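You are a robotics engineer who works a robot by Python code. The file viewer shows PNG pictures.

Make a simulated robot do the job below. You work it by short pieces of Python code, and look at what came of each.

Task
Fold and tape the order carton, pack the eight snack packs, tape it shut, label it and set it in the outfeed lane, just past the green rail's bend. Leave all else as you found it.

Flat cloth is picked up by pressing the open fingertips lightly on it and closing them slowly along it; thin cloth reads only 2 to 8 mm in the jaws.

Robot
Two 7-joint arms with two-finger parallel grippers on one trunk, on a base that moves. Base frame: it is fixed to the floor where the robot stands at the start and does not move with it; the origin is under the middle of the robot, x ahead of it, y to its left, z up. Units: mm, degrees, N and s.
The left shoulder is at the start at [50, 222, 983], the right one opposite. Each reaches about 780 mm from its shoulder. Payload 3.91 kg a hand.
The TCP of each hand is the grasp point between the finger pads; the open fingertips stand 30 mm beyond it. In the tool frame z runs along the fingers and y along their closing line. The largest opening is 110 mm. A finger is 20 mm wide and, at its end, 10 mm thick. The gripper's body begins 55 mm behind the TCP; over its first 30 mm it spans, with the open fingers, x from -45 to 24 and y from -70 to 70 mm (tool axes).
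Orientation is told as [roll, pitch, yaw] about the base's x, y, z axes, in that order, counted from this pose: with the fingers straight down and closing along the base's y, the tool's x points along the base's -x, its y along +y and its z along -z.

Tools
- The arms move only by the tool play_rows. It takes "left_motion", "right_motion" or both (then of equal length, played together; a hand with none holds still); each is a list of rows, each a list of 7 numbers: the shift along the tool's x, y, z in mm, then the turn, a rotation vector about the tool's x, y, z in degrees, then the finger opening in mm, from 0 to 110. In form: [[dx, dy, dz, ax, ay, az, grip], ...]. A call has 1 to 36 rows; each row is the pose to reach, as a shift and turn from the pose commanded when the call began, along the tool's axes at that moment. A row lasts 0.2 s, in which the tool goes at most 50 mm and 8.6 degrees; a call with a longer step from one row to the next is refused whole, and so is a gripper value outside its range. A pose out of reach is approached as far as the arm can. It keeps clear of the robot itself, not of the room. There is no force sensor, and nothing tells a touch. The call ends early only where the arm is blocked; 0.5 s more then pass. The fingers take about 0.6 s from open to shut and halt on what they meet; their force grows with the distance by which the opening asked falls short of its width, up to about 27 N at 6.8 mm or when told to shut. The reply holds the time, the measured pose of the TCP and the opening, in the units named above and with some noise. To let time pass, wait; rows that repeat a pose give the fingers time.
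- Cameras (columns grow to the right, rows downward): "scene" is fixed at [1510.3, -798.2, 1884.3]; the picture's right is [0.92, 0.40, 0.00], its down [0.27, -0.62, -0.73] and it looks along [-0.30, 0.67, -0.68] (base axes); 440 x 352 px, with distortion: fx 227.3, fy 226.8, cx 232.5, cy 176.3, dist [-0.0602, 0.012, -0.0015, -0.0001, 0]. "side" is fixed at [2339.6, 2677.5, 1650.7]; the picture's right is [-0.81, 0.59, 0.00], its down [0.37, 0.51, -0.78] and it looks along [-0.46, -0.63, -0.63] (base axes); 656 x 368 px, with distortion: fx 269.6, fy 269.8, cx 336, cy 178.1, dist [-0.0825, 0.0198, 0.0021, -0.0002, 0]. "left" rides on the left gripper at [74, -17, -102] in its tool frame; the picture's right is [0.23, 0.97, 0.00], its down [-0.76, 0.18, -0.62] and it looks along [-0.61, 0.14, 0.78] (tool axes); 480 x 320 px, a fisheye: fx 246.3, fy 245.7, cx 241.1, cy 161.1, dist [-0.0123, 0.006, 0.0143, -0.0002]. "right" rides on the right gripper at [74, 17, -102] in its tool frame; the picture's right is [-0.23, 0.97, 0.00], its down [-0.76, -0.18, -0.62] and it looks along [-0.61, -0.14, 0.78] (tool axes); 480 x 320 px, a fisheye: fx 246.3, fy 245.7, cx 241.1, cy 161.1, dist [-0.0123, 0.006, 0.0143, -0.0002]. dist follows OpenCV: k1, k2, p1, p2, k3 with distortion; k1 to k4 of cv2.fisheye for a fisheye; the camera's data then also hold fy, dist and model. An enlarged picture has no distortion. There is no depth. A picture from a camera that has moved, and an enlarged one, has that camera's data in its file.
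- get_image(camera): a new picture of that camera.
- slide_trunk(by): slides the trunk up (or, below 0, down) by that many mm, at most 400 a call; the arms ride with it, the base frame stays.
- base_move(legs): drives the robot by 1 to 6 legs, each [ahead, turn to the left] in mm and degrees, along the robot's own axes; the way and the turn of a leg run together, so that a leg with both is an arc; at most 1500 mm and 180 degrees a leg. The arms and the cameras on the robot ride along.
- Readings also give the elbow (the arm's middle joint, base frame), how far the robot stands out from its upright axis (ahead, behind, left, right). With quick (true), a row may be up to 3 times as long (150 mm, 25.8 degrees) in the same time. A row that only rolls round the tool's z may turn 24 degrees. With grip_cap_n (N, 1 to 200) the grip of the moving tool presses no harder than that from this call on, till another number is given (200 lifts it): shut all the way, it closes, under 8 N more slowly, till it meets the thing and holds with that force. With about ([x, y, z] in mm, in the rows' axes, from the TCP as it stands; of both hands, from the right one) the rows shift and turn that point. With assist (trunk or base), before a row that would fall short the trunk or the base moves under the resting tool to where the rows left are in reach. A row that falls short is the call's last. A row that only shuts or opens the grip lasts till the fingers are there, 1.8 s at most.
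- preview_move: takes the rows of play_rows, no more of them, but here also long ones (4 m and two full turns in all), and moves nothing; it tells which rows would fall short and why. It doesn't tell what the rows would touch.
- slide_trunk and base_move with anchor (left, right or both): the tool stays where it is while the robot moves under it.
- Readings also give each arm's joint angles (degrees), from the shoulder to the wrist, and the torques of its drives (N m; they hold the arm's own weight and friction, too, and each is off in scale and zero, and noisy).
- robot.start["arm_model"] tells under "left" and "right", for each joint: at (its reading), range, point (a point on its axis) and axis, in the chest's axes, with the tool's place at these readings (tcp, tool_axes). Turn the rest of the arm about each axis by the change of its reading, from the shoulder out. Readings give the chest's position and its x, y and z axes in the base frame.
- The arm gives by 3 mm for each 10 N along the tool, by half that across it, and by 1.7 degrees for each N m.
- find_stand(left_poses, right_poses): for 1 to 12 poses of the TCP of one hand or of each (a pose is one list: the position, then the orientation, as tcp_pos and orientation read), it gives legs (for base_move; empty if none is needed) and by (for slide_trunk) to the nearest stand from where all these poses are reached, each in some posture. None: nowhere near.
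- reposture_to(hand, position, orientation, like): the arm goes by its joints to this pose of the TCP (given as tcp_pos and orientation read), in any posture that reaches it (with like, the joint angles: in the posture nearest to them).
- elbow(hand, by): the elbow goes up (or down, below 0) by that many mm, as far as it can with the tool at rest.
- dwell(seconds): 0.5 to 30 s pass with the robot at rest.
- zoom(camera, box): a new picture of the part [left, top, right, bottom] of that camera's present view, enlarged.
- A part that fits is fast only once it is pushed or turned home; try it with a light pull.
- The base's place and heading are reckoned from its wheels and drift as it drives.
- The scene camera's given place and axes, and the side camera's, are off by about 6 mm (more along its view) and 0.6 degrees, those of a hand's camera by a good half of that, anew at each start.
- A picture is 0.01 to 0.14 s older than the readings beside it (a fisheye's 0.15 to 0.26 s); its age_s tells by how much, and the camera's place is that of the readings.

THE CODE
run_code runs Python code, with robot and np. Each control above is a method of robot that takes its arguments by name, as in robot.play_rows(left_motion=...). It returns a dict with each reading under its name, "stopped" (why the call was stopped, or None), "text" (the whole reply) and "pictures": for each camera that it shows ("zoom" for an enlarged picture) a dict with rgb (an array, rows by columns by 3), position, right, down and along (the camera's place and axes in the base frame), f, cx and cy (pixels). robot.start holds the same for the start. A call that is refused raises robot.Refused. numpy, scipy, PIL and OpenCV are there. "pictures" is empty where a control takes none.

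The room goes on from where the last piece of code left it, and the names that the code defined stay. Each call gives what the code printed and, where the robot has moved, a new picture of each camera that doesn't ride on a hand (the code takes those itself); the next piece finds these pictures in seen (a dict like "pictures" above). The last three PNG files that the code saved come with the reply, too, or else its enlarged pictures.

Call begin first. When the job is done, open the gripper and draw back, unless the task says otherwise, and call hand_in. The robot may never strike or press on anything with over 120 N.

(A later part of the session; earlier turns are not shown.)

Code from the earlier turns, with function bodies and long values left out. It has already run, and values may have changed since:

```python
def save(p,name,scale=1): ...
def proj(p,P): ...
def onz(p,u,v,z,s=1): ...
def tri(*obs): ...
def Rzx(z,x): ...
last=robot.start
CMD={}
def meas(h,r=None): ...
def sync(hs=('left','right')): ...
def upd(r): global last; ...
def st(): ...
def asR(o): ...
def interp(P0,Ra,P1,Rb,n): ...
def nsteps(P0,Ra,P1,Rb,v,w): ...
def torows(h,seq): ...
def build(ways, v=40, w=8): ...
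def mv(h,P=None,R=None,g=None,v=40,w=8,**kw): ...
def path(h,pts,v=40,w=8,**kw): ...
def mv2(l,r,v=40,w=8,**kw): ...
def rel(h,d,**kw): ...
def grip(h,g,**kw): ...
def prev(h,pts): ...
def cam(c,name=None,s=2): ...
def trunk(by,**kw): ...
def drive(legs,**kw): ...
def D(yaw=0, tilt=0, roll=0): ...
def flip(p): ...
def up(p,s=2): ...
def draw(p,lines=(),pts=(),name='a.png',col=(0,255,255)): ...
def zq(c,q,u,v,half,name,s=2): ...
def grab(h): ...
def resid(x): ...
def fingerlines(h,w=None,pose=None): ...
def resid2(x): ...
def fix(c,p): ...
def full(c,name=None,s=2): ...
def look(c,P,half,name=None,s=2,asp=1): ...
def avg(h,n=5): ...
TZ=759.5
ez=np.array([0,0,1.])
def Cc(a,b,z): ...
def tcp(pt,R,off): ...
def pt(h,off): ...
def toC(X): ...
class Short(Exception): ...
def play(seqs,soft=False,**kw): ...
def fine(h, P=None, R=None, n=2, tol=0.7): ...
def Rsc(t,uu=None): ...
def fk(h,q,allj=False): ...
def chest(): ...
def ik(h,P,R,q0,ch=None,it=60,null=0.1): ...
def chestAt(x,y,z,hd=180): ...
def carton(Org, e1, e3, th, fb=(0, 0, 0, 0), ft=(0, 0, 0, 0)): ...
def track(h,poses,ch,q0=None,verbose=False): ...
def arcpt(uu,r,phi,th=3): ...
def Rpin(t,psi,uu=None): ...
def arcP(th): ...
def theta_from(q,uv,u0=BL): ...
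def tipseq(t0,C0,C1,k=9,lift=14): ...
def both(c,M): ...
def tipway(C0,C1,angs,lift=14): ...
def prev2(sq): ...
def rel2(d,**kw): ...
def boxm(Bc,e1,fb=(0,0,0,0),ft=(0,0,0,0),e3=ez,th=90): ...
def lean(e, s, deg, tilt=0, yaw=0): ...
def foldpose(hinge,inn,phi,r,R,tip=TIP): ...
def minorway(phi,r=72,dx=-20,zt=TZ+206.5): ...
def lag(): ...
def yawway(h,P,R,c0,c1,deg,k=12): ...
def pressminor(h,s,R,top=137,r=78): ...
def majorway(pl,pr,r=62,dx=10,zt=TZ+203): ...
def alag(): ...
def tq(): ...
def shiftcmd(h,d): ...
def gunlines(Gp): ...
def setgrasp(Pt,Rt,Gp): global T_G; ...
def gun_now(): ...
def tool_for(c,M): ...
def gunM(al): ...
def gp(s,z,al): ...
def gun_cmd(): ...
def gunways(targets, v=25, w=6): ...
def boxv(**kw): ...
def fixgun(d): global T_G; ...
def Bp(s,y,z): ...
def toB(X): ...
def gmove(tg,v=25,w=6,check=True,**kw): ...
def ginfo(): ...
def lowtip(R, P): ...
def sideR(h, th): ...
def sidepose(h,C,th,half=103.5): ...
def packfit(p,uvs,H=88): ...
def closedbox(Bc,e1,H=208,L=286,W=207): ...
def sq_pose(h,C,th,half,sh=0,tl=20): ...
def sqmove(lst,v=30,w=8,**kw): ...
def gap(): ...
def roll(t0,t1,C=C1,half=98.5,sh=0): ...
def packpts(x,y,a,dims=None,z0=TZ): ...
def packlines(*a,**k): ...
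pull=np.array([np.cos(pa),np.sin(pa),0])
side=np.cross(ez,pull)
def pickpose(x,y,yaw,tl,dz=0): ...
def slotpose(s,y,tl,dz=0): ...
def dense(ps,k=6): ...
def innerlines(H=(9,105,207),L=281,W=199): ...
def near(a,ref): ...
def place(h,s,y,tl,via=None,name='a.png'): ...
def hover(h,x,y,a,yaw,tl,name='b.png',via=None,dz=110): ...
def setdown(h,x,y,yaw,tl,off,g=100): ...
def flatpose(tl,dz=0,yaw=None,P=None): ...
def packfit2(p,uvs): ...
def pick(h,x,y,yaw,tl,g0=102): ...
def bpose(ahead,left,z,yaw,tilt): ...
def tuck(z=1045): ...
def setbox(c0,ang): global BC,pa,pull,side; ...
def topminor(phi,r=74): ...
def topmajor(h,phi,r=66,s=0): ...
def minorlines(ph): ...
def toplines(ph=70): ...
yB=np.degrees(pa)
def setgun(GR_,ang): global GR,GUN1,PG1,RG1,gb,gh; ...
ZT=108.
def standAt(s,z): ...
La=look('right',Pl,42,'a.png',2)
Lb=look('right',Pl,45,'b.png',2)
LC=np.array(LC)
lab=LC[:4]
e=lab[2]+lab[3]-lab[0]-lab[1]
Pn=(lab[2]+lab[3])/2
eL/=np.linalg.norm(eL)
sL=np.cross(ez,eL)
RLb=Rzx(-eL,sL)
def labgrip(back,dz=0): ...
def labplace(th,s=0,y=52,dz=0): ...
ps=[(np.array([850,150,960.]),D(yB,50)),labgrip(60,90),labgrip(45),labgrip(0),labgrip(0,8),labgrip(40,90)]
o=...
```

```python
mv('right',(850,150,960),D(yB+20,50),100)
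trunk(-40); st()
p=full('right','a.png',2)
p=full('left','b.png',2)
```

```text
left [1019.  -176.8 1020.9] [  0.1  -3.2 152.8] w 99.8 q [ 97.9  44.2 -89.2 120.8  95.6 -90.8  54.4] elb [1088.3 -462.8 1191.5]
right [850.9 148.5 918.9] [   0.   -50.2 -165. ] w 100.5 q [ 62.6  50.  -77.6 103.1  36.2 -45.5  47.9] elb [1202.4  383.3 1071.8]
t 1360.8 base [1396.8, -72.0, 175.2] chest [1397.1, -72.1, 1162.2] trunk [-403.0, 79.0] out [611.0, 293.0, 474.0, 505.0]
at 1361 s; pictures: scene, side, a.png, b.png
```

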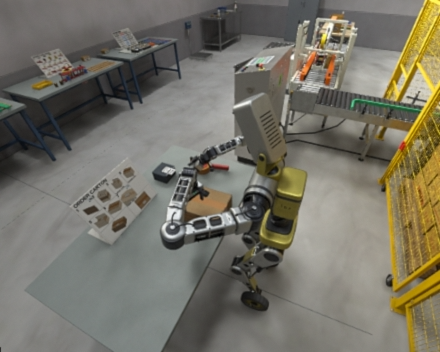

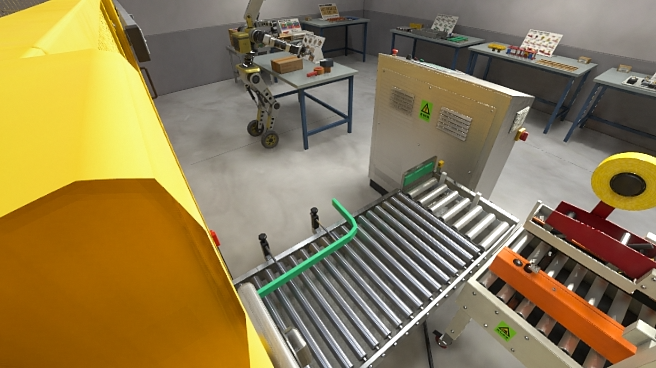

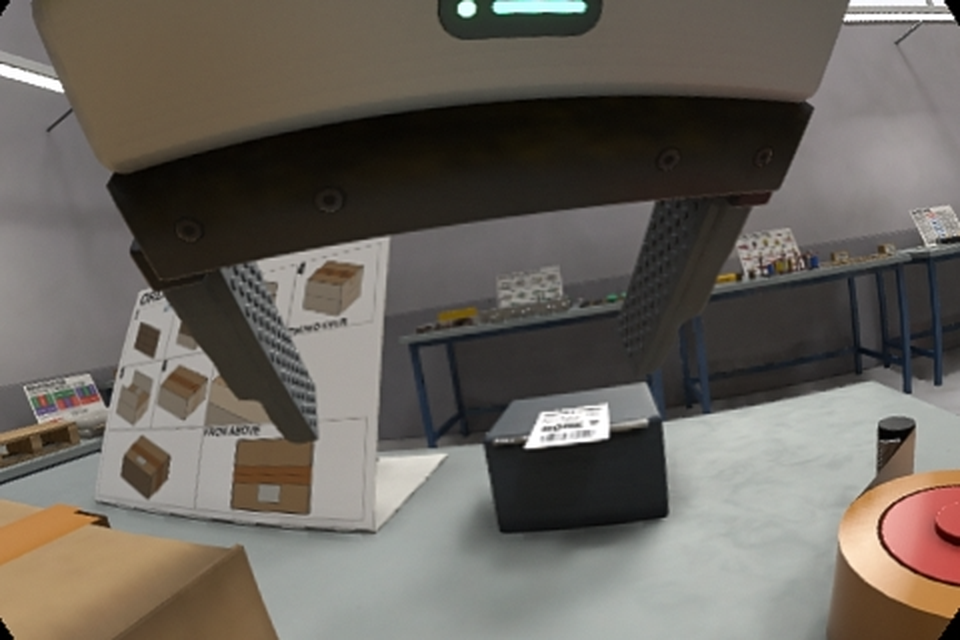

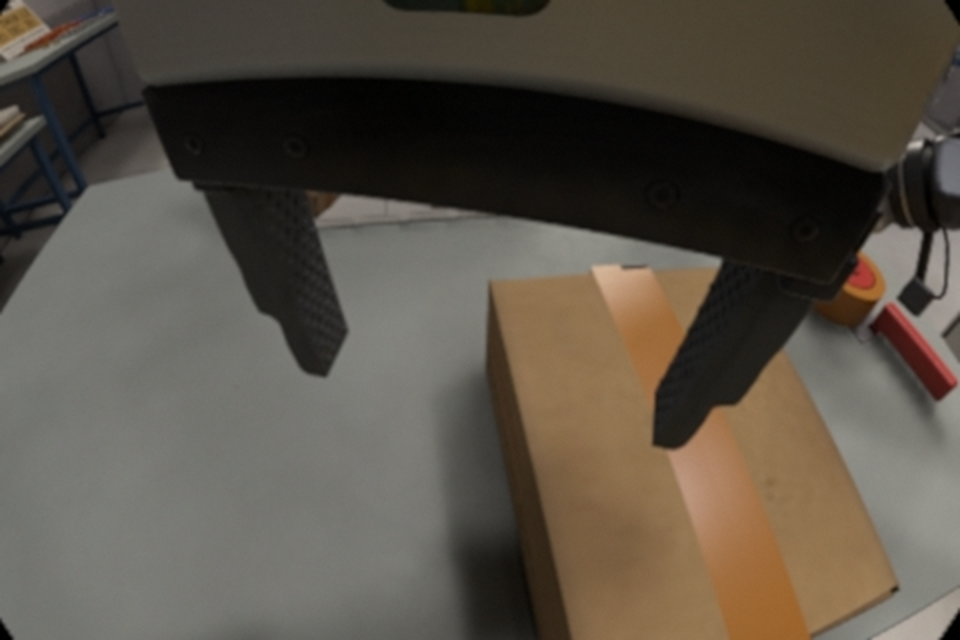

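```python
mv('right',(850,150,975),D(yB+35,50),100)
def zb(c,box,name,s=2):
    q=fix(c,robot.zoom(camera=c,box=box)['pictures']['zoom'])
    if c in('left','right') and q['down'][2]>0: q=flip(q)
    q=up(q,s); save(q,name); return q
p=full('right','a.png',2)
pl=look('right',Pn,40,'b.png',2)
print(proj(pl,Pn))
```

```text
[[409.7 404.8]]
at 1362 s; pictures: scene, side, a.png, b.png
```

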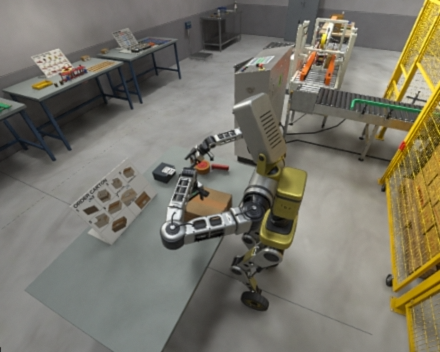

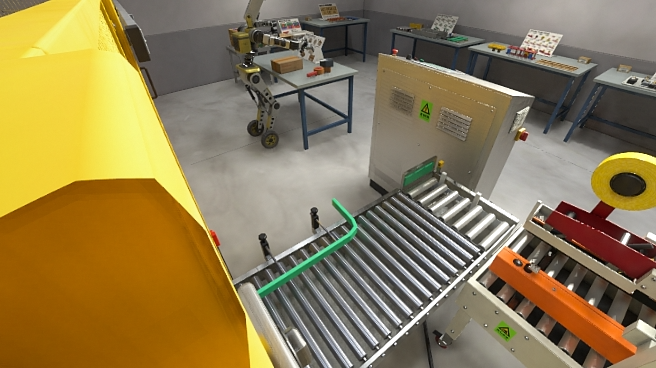

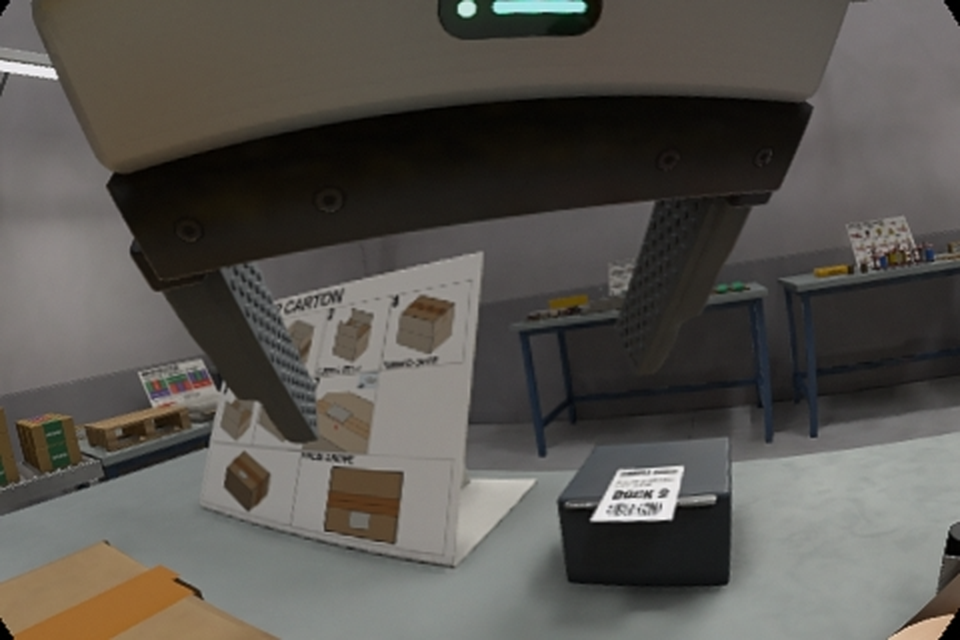

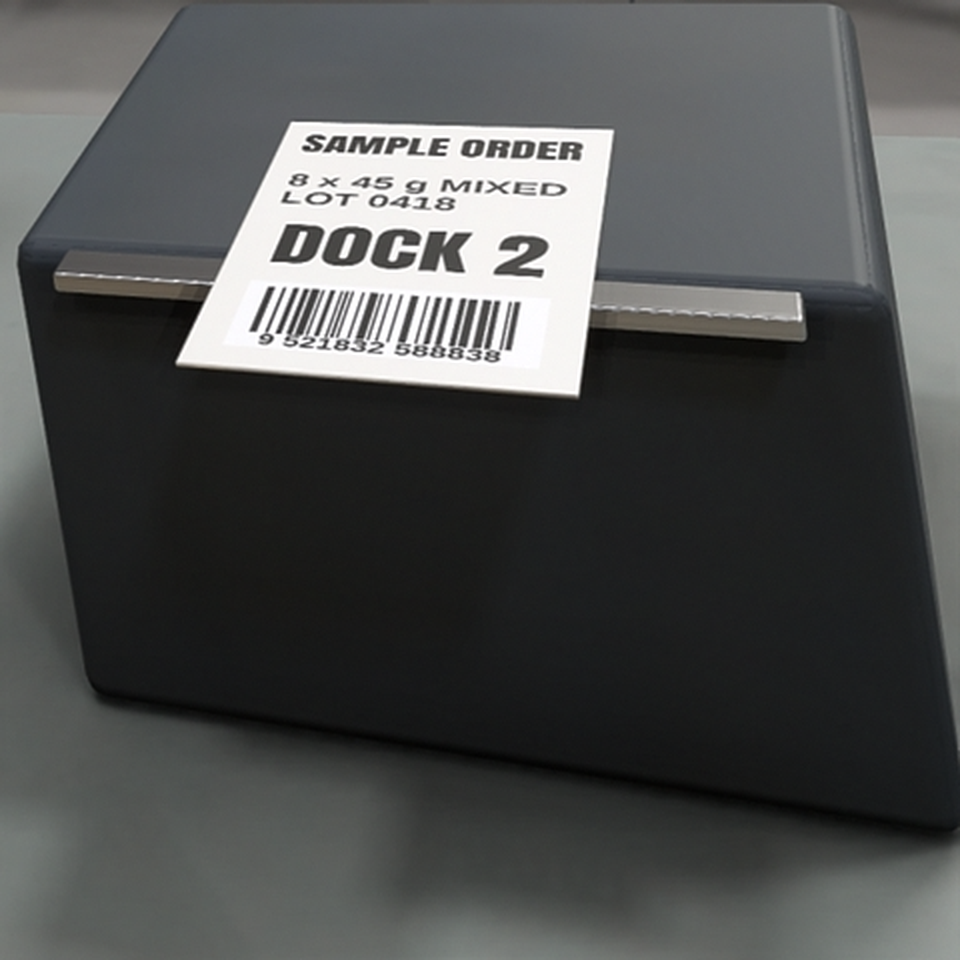

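```python
q=zb('right',[480-240,320-290,480-100,320-170],'a.png',2)
q=zb('right',[480-215,320-282,480-145,320-222],'b.png',2)
```

```text
at 1362 s; pictures: a.png, b.png
```

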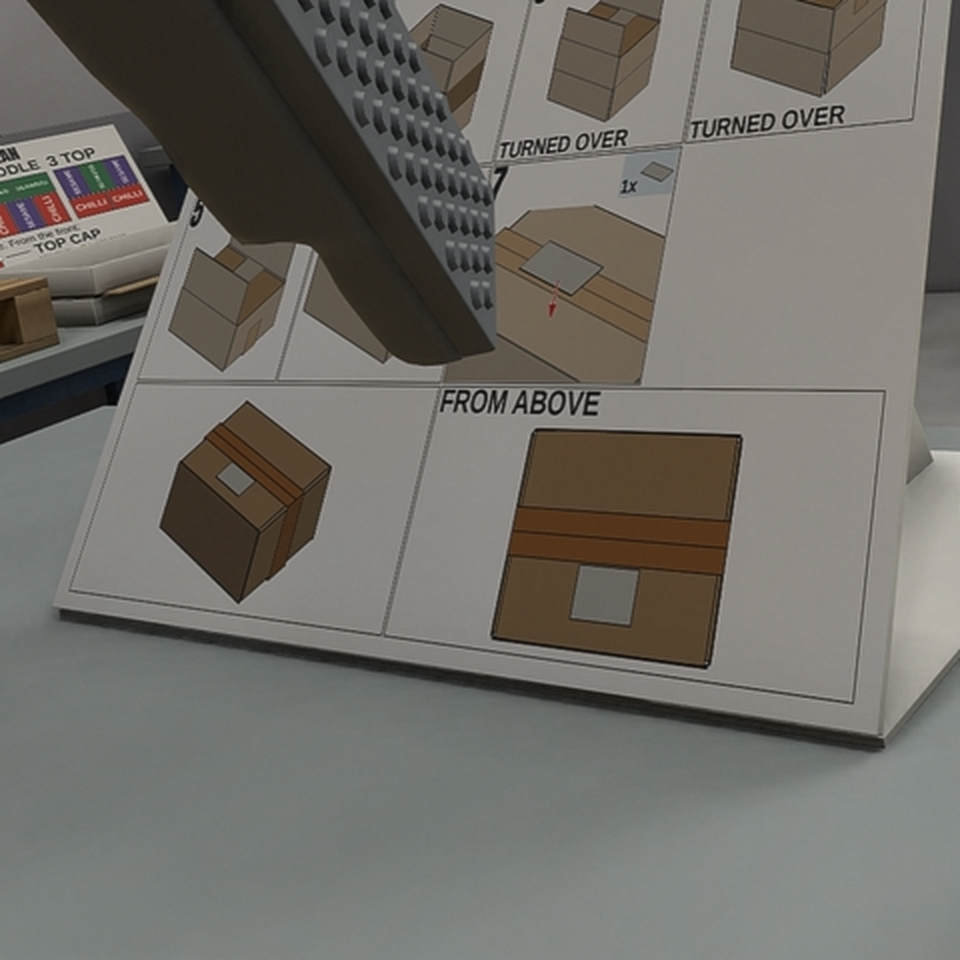

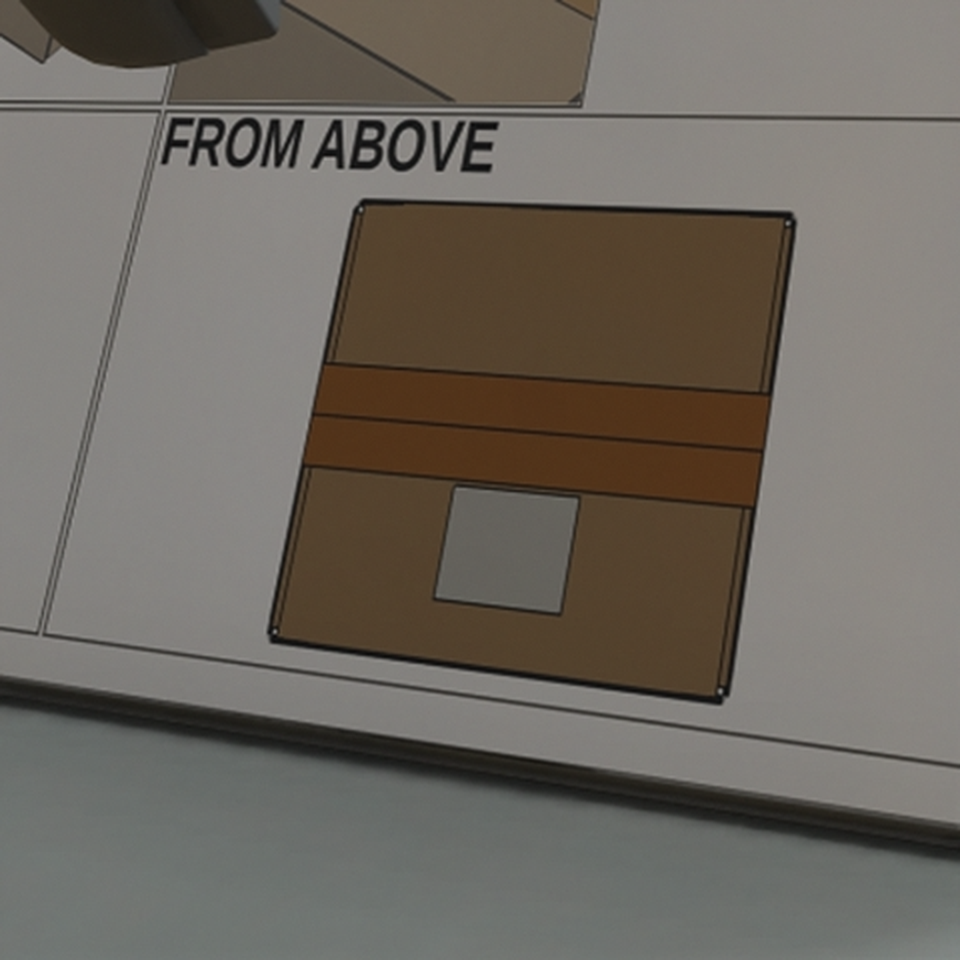

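```python
pts=[(CMD['right'][0],CMD['right'][1]),(np.array([850,150,975.]),D(yB,55)),labgrip(70,120),labgrip(60,90),labgrip(45),labgrip(0)]
print(track('right',dense(pts,6),chest())[0])
path('right',[(np.array([850,150,975.]),D(yB,55),60),labgrip(70,120)+(26,),labgrip(50,70)+(26,)],v=30,w=7); st(); lag()
p=full('right','a.png',2)
look('side',(850,150,850),30,'b.png',1.5,asp=1.7)
look('scene',(850,150,850),40,'c.png',2,asp=1.25);
```

```text
[ 0.  34.3]
left [1019.  -176.7 1020.5] [  0.1  -3.1 152.6] w 99.8 q [ 98.   44.2 -89.1 120.8  95.7 -90.9  54.4] elb [1090.2 -464.1 1193. ]
right [767.9 163.3 904. ] [-89.7   0.  -98. ] w 26.6 q [  70.2   29.6 -110.6   76.6  -31.3  -62.5   37.5] elb [1128.7  304.2 1064.8]
t 1366.6 base [1396.8, -72.0, 175.2] chest [1397.6, -72.9, 1161.4] trunk [-403.0, 79.0] out [678.0, 293.0, 474.0, 425.0]
at 1367 s; pictures: scene, side, a.png, b.png, c.png
```

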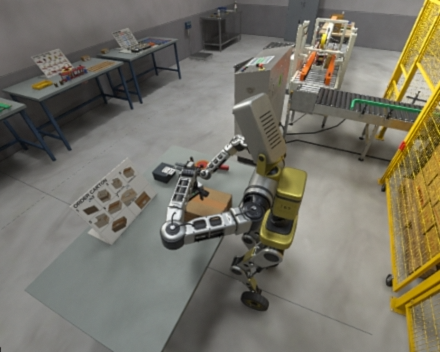

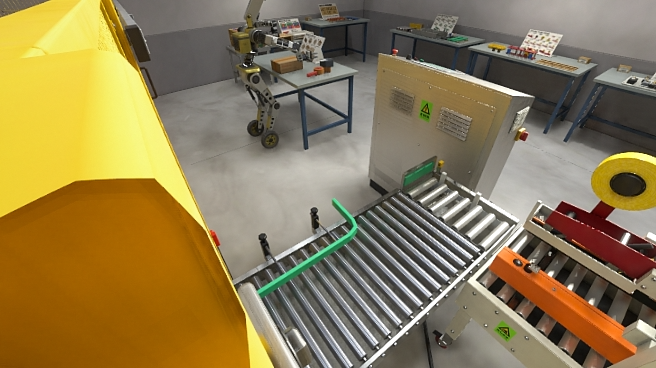

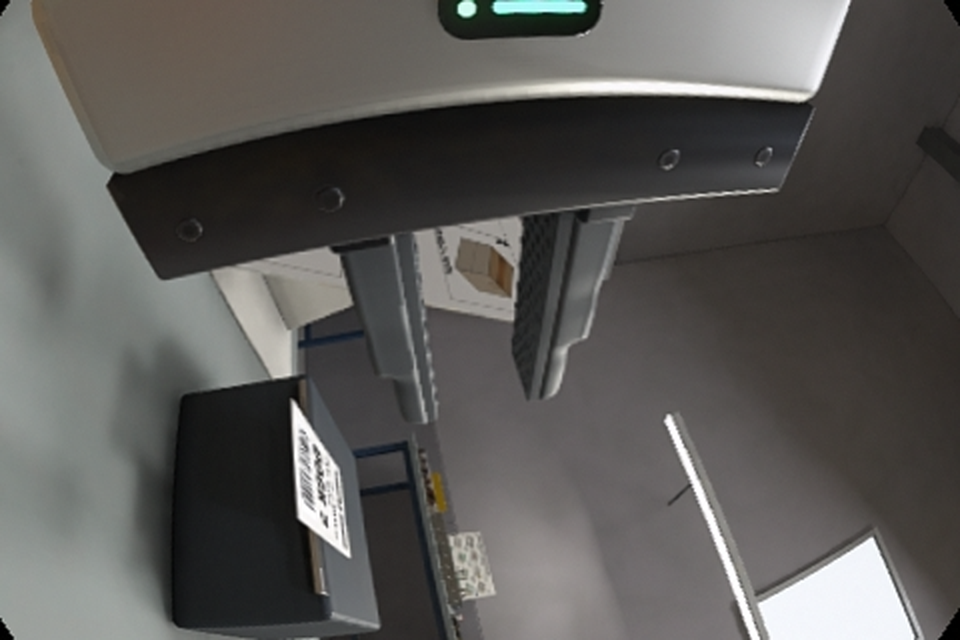

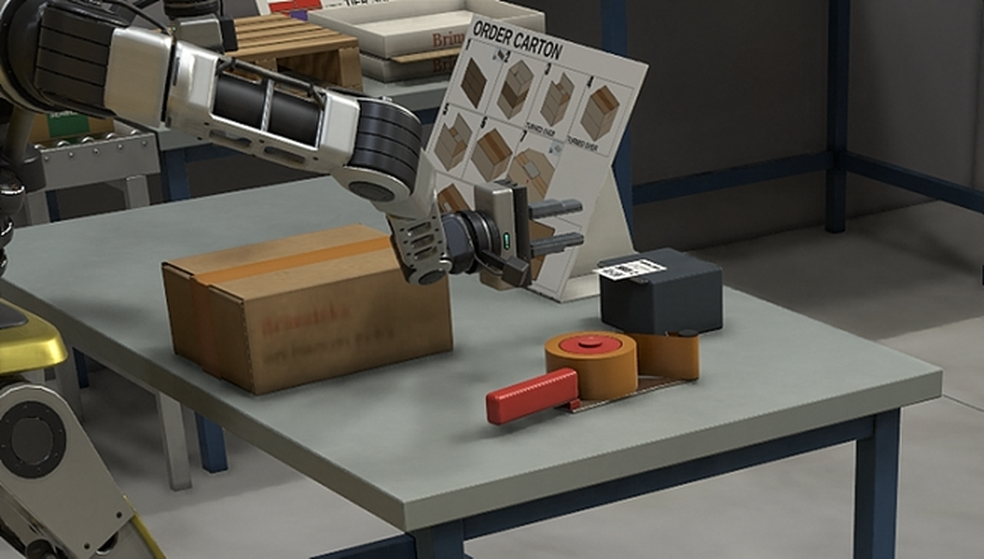

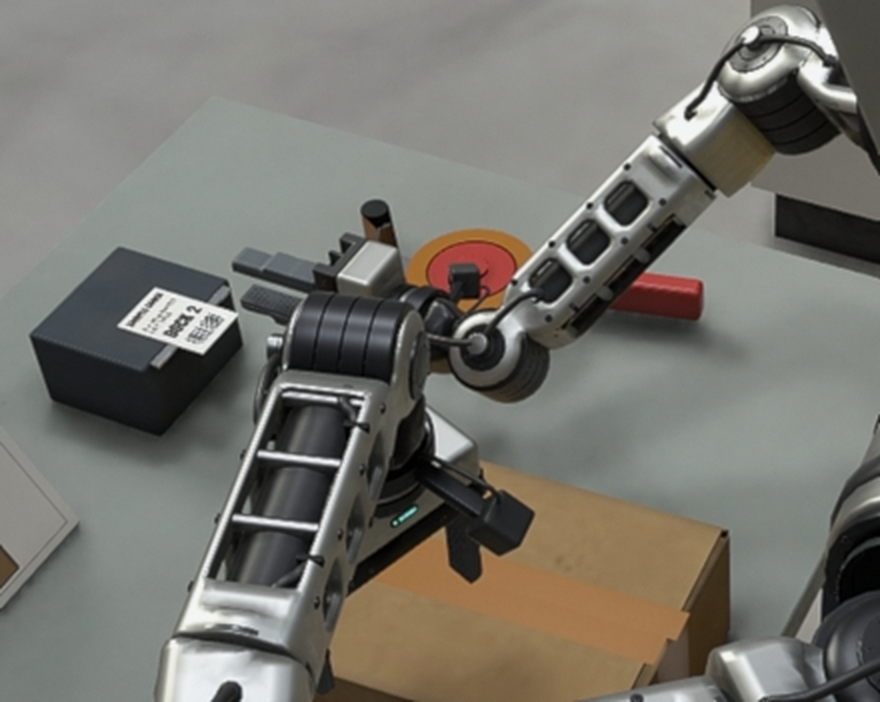

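```python
path('right',[labgrip(35,30)],v=20); lag()
p1=look('right',Pn,50,'a.png',2)
print(proj(p1,Pn))
look('side',(850,150,830),25,'b.png',1.5,asp=1.7)
look('scene',(870,150,830),35,'c.png',2,asp=1.25);
```

```text
[[511.  432.1]]
at 1368 s; pictures: scene, side, a.png, b.png, c.png
```

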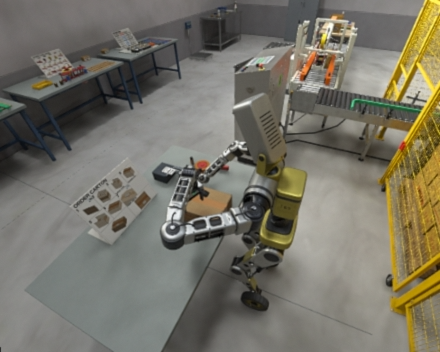

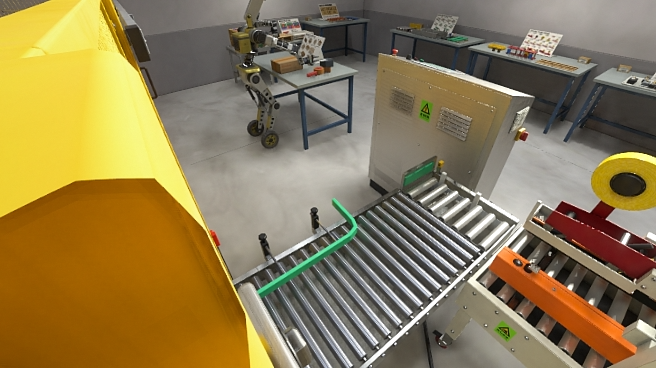

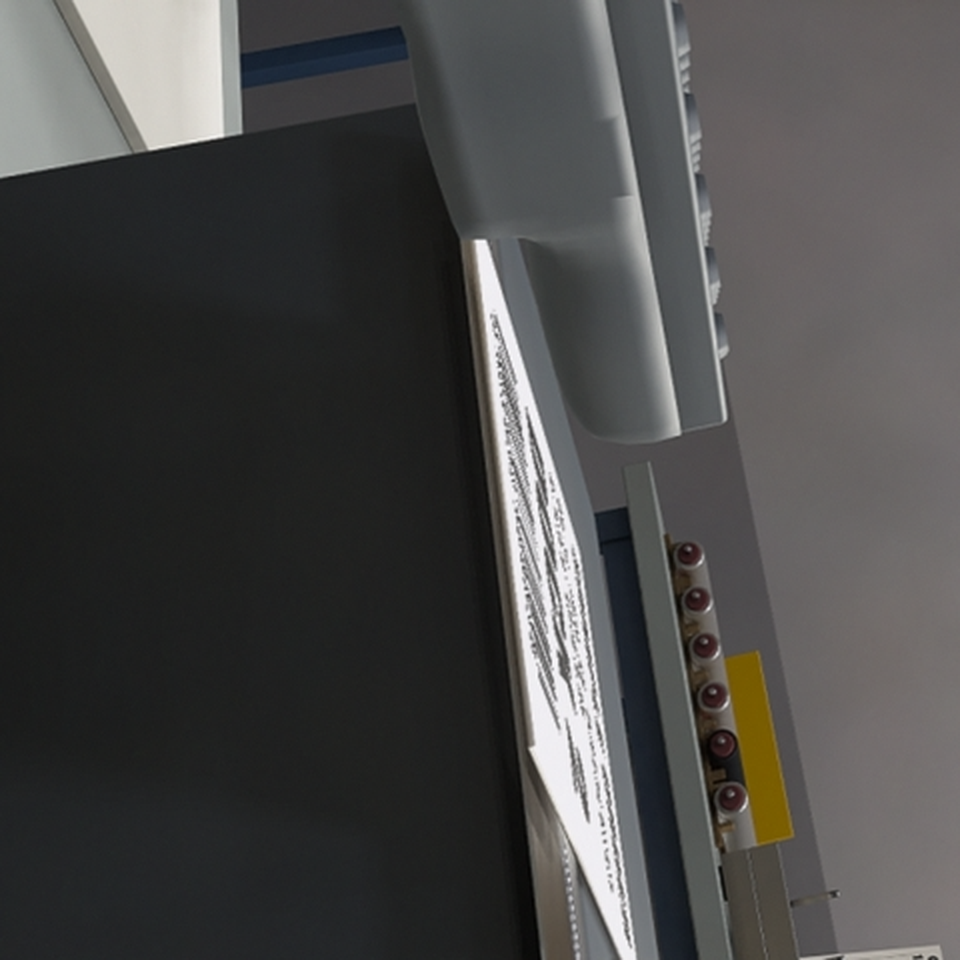

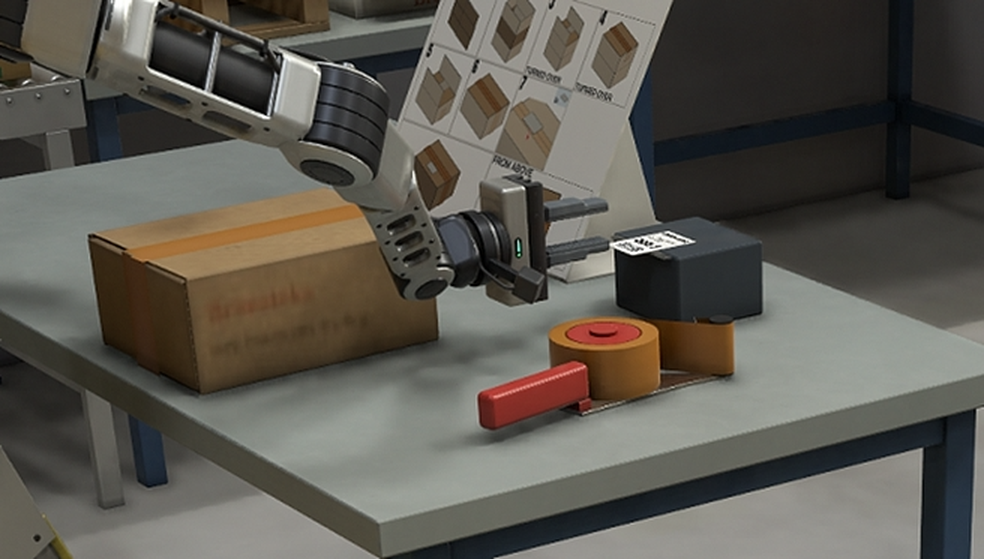

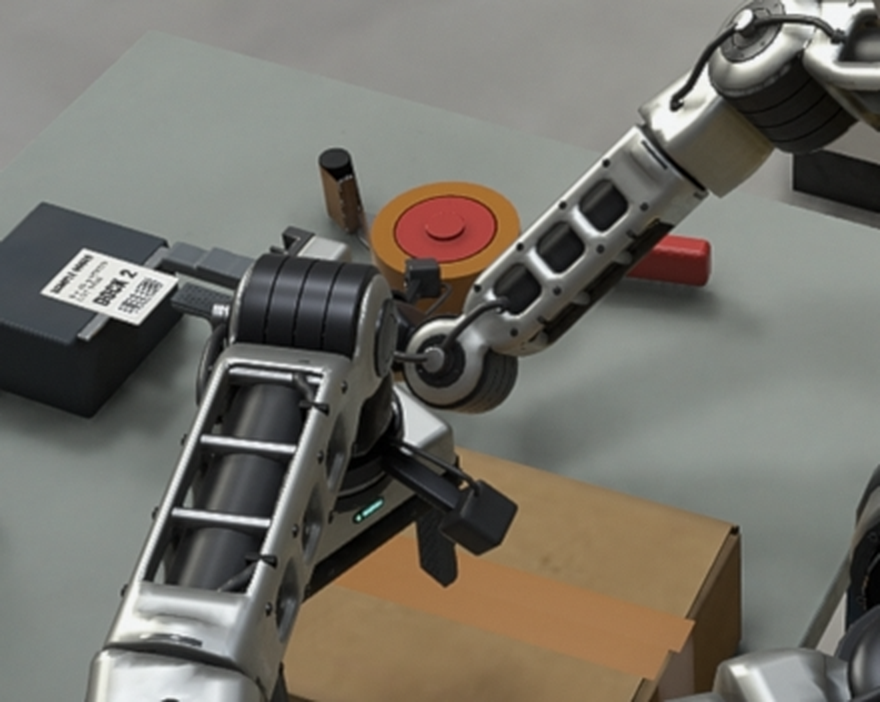

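```python
path('right',[labgrip(28,0)],v=15); lag(); fine('right',labgrip(28,0)[0])
print(meas('right')[0],labgrip(28,0)[0])
p1=look('right',Pn,50,'a.png',2)
print(proj(p1,Pn))
look('side',(850,150,830),25,'b.png',1.5,asp=1.7)
look('scene',(870,150,830),35,'c.png',2,asp=1.25);
```

```text
[745.7 164.5 835. ] [745.8 165.4 834.3]
[[477.7 449.2]]
at 1370 s; pictures: scene, side, a.png, b.png, c.png
```

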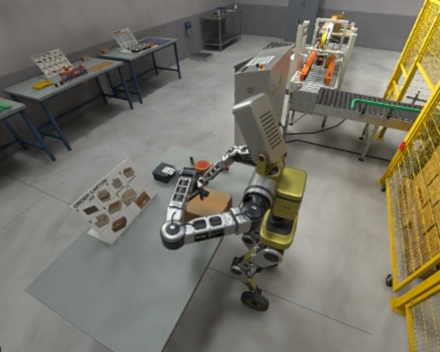

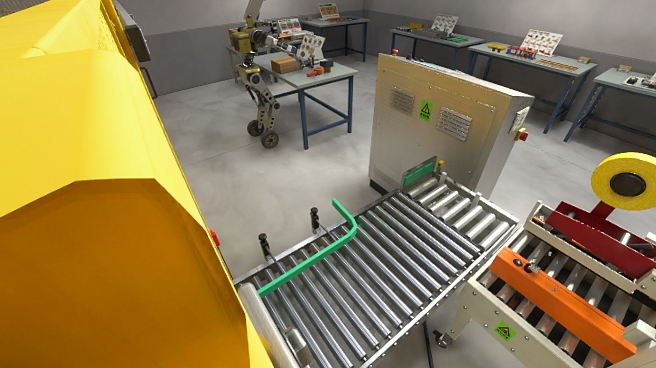

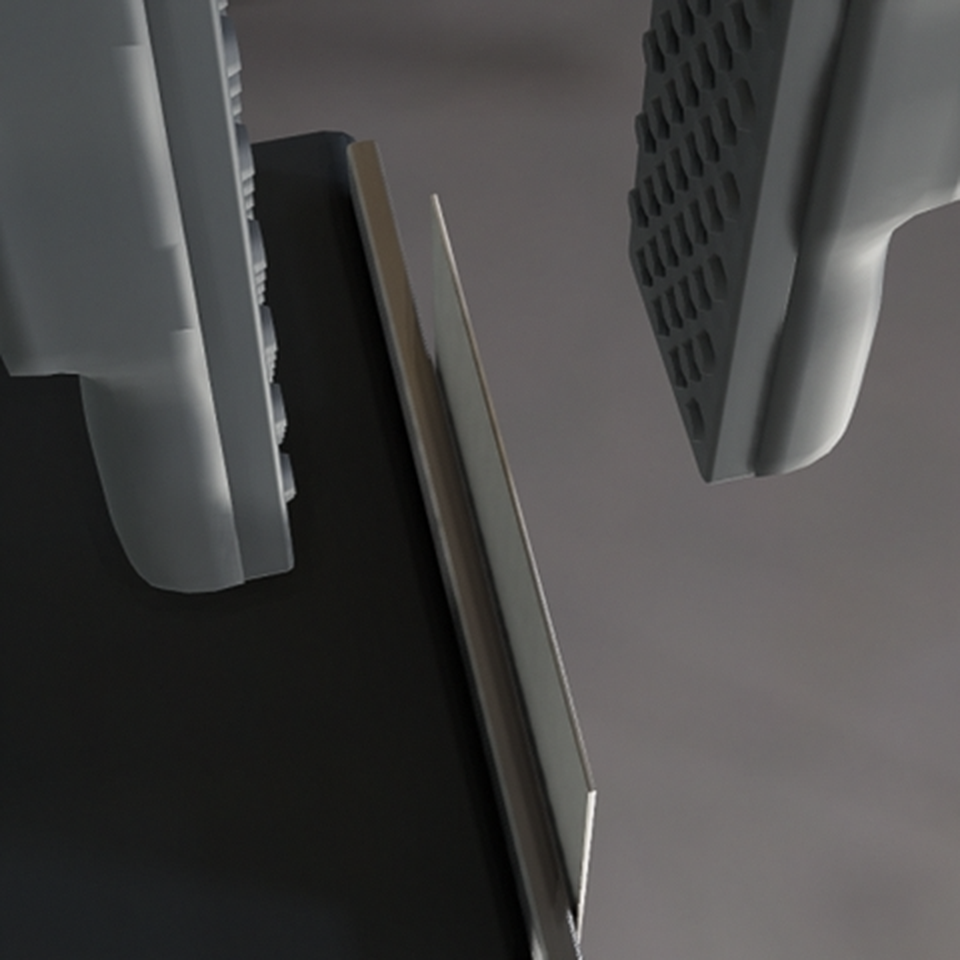

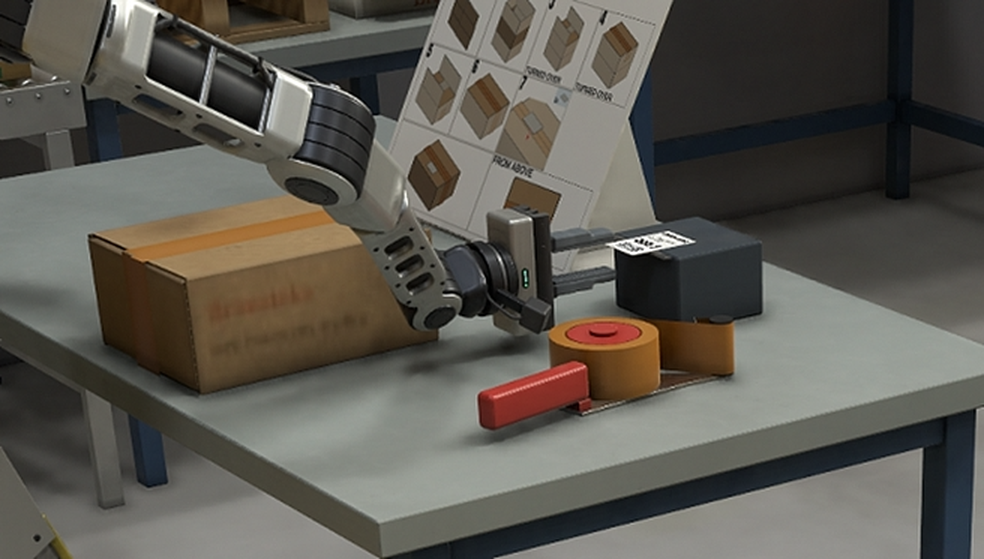

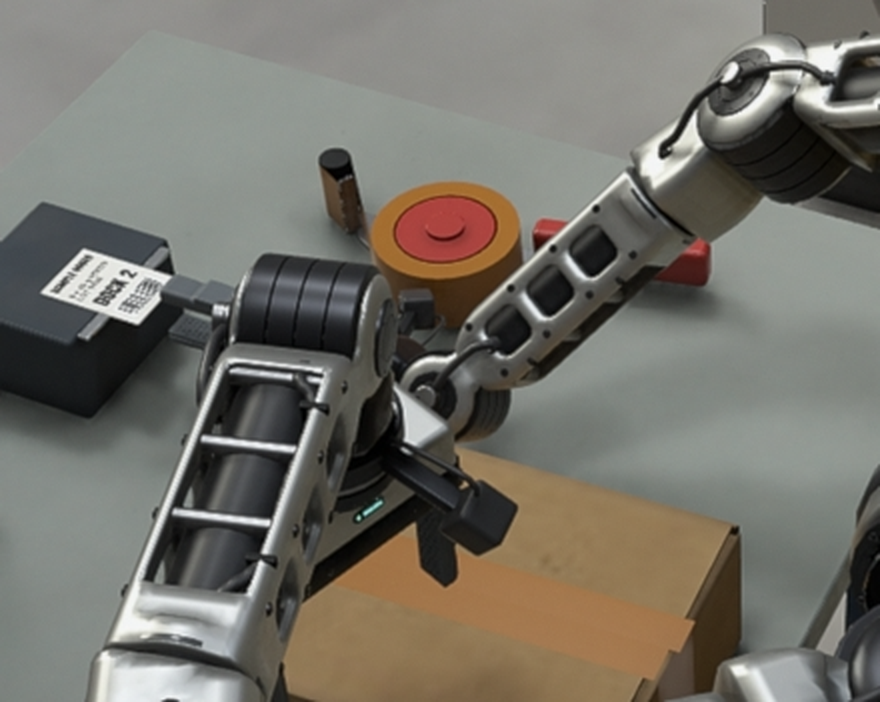

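```python
path('right',[labgrip(0,0)],v=10); lag(); fine('right',labgrip(0,0)[0])
grip('right',8)
print(meas('right')[0],labgrip(0,0)[0], last['right_orientation'] if 'right_orientation' in last else '')
p1=look('right',Pn-eL*15,40,'a.png',2)
look('side',(730,170,830),12,'b.png',1.5,asp=1.7)
look('scene',(730,170,830),16,'c.png',2,asp=1.25);
```

```text
right width 8.9
[719.2 168.9 835.4] [718.1 169.3 834.3] [-89.8, 0.2, -98.2]
at 1373 s; pictures: scene, side, a.png, b.png, c.png
```

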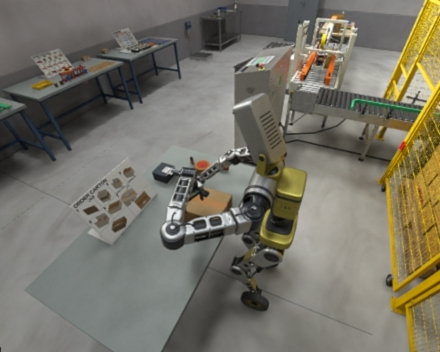

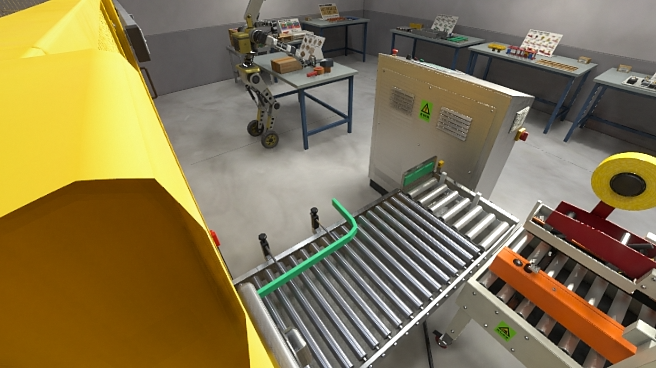

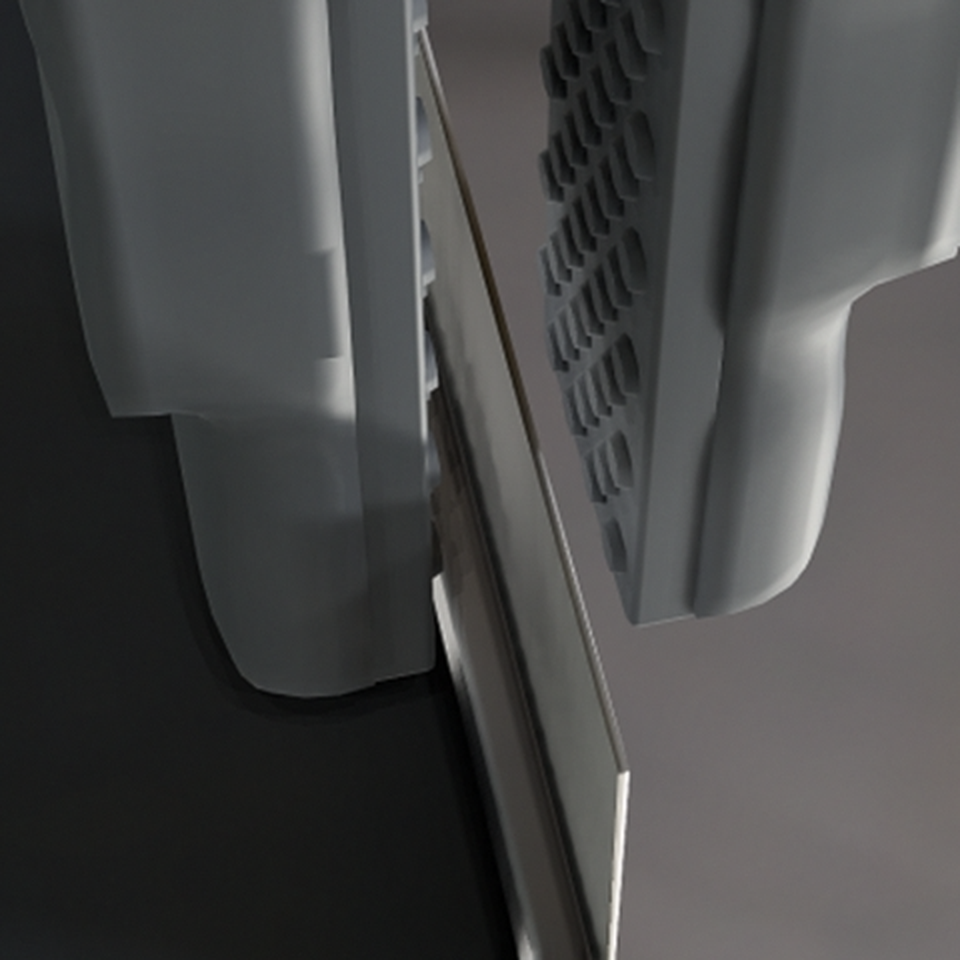

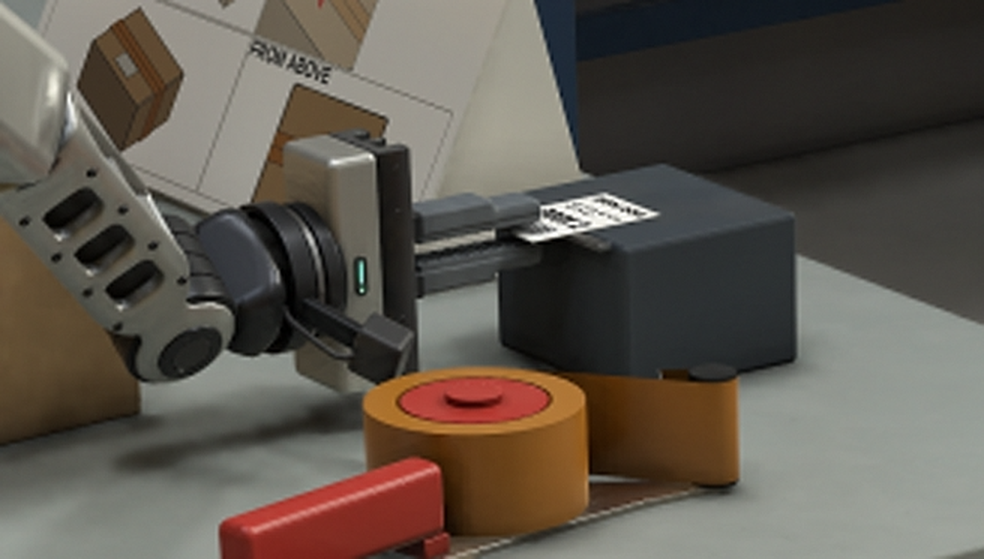

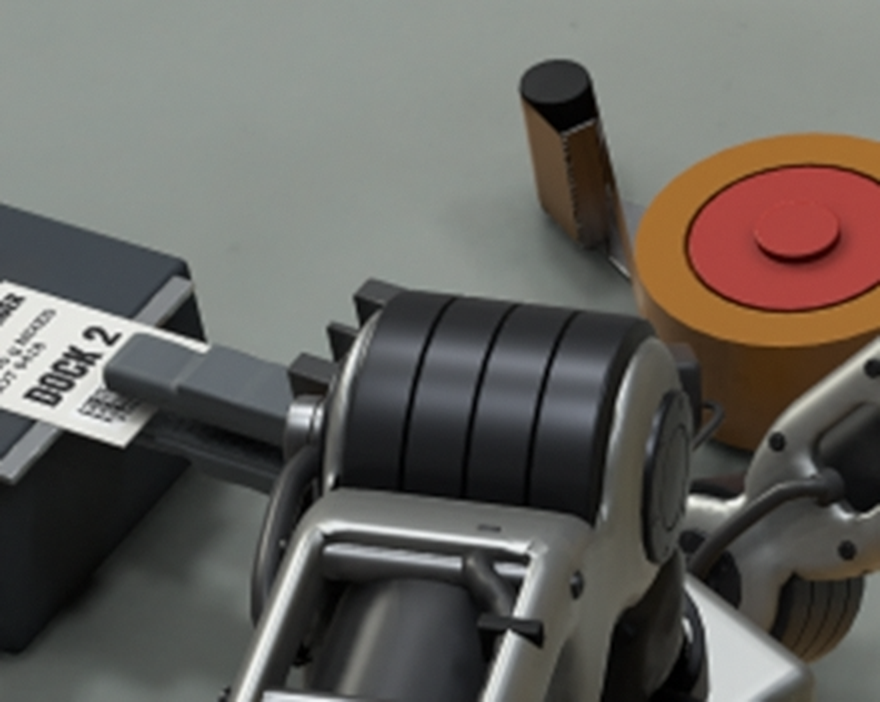

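```python
grip('right',0); lag()
p1=look('right',Pn-eL*15,50,'a.png',2)
path('right',[labgrip(3,4)],v=4); lag(); print(meas('right')[0],CMD['right'][0])
path('right',[labgrip(8,12)],v=5); lag(); print(meas('right')[0],CMD['right'][0],last['right_width'])
p2=look('right',Pn-eL*15,70,'b.png',2)
look('side',(730,170,830),12,'c.png',1.5,asp=1.7);
```

```text
right width 0.2
[722.  169.4 836.8] [721.  168.8 838.3]
[726.3 169.5 845.6] [726.  168.2 846.3] 0.2
at 1375 s; pictures: scene, side, a.png, b.png, c.png
```

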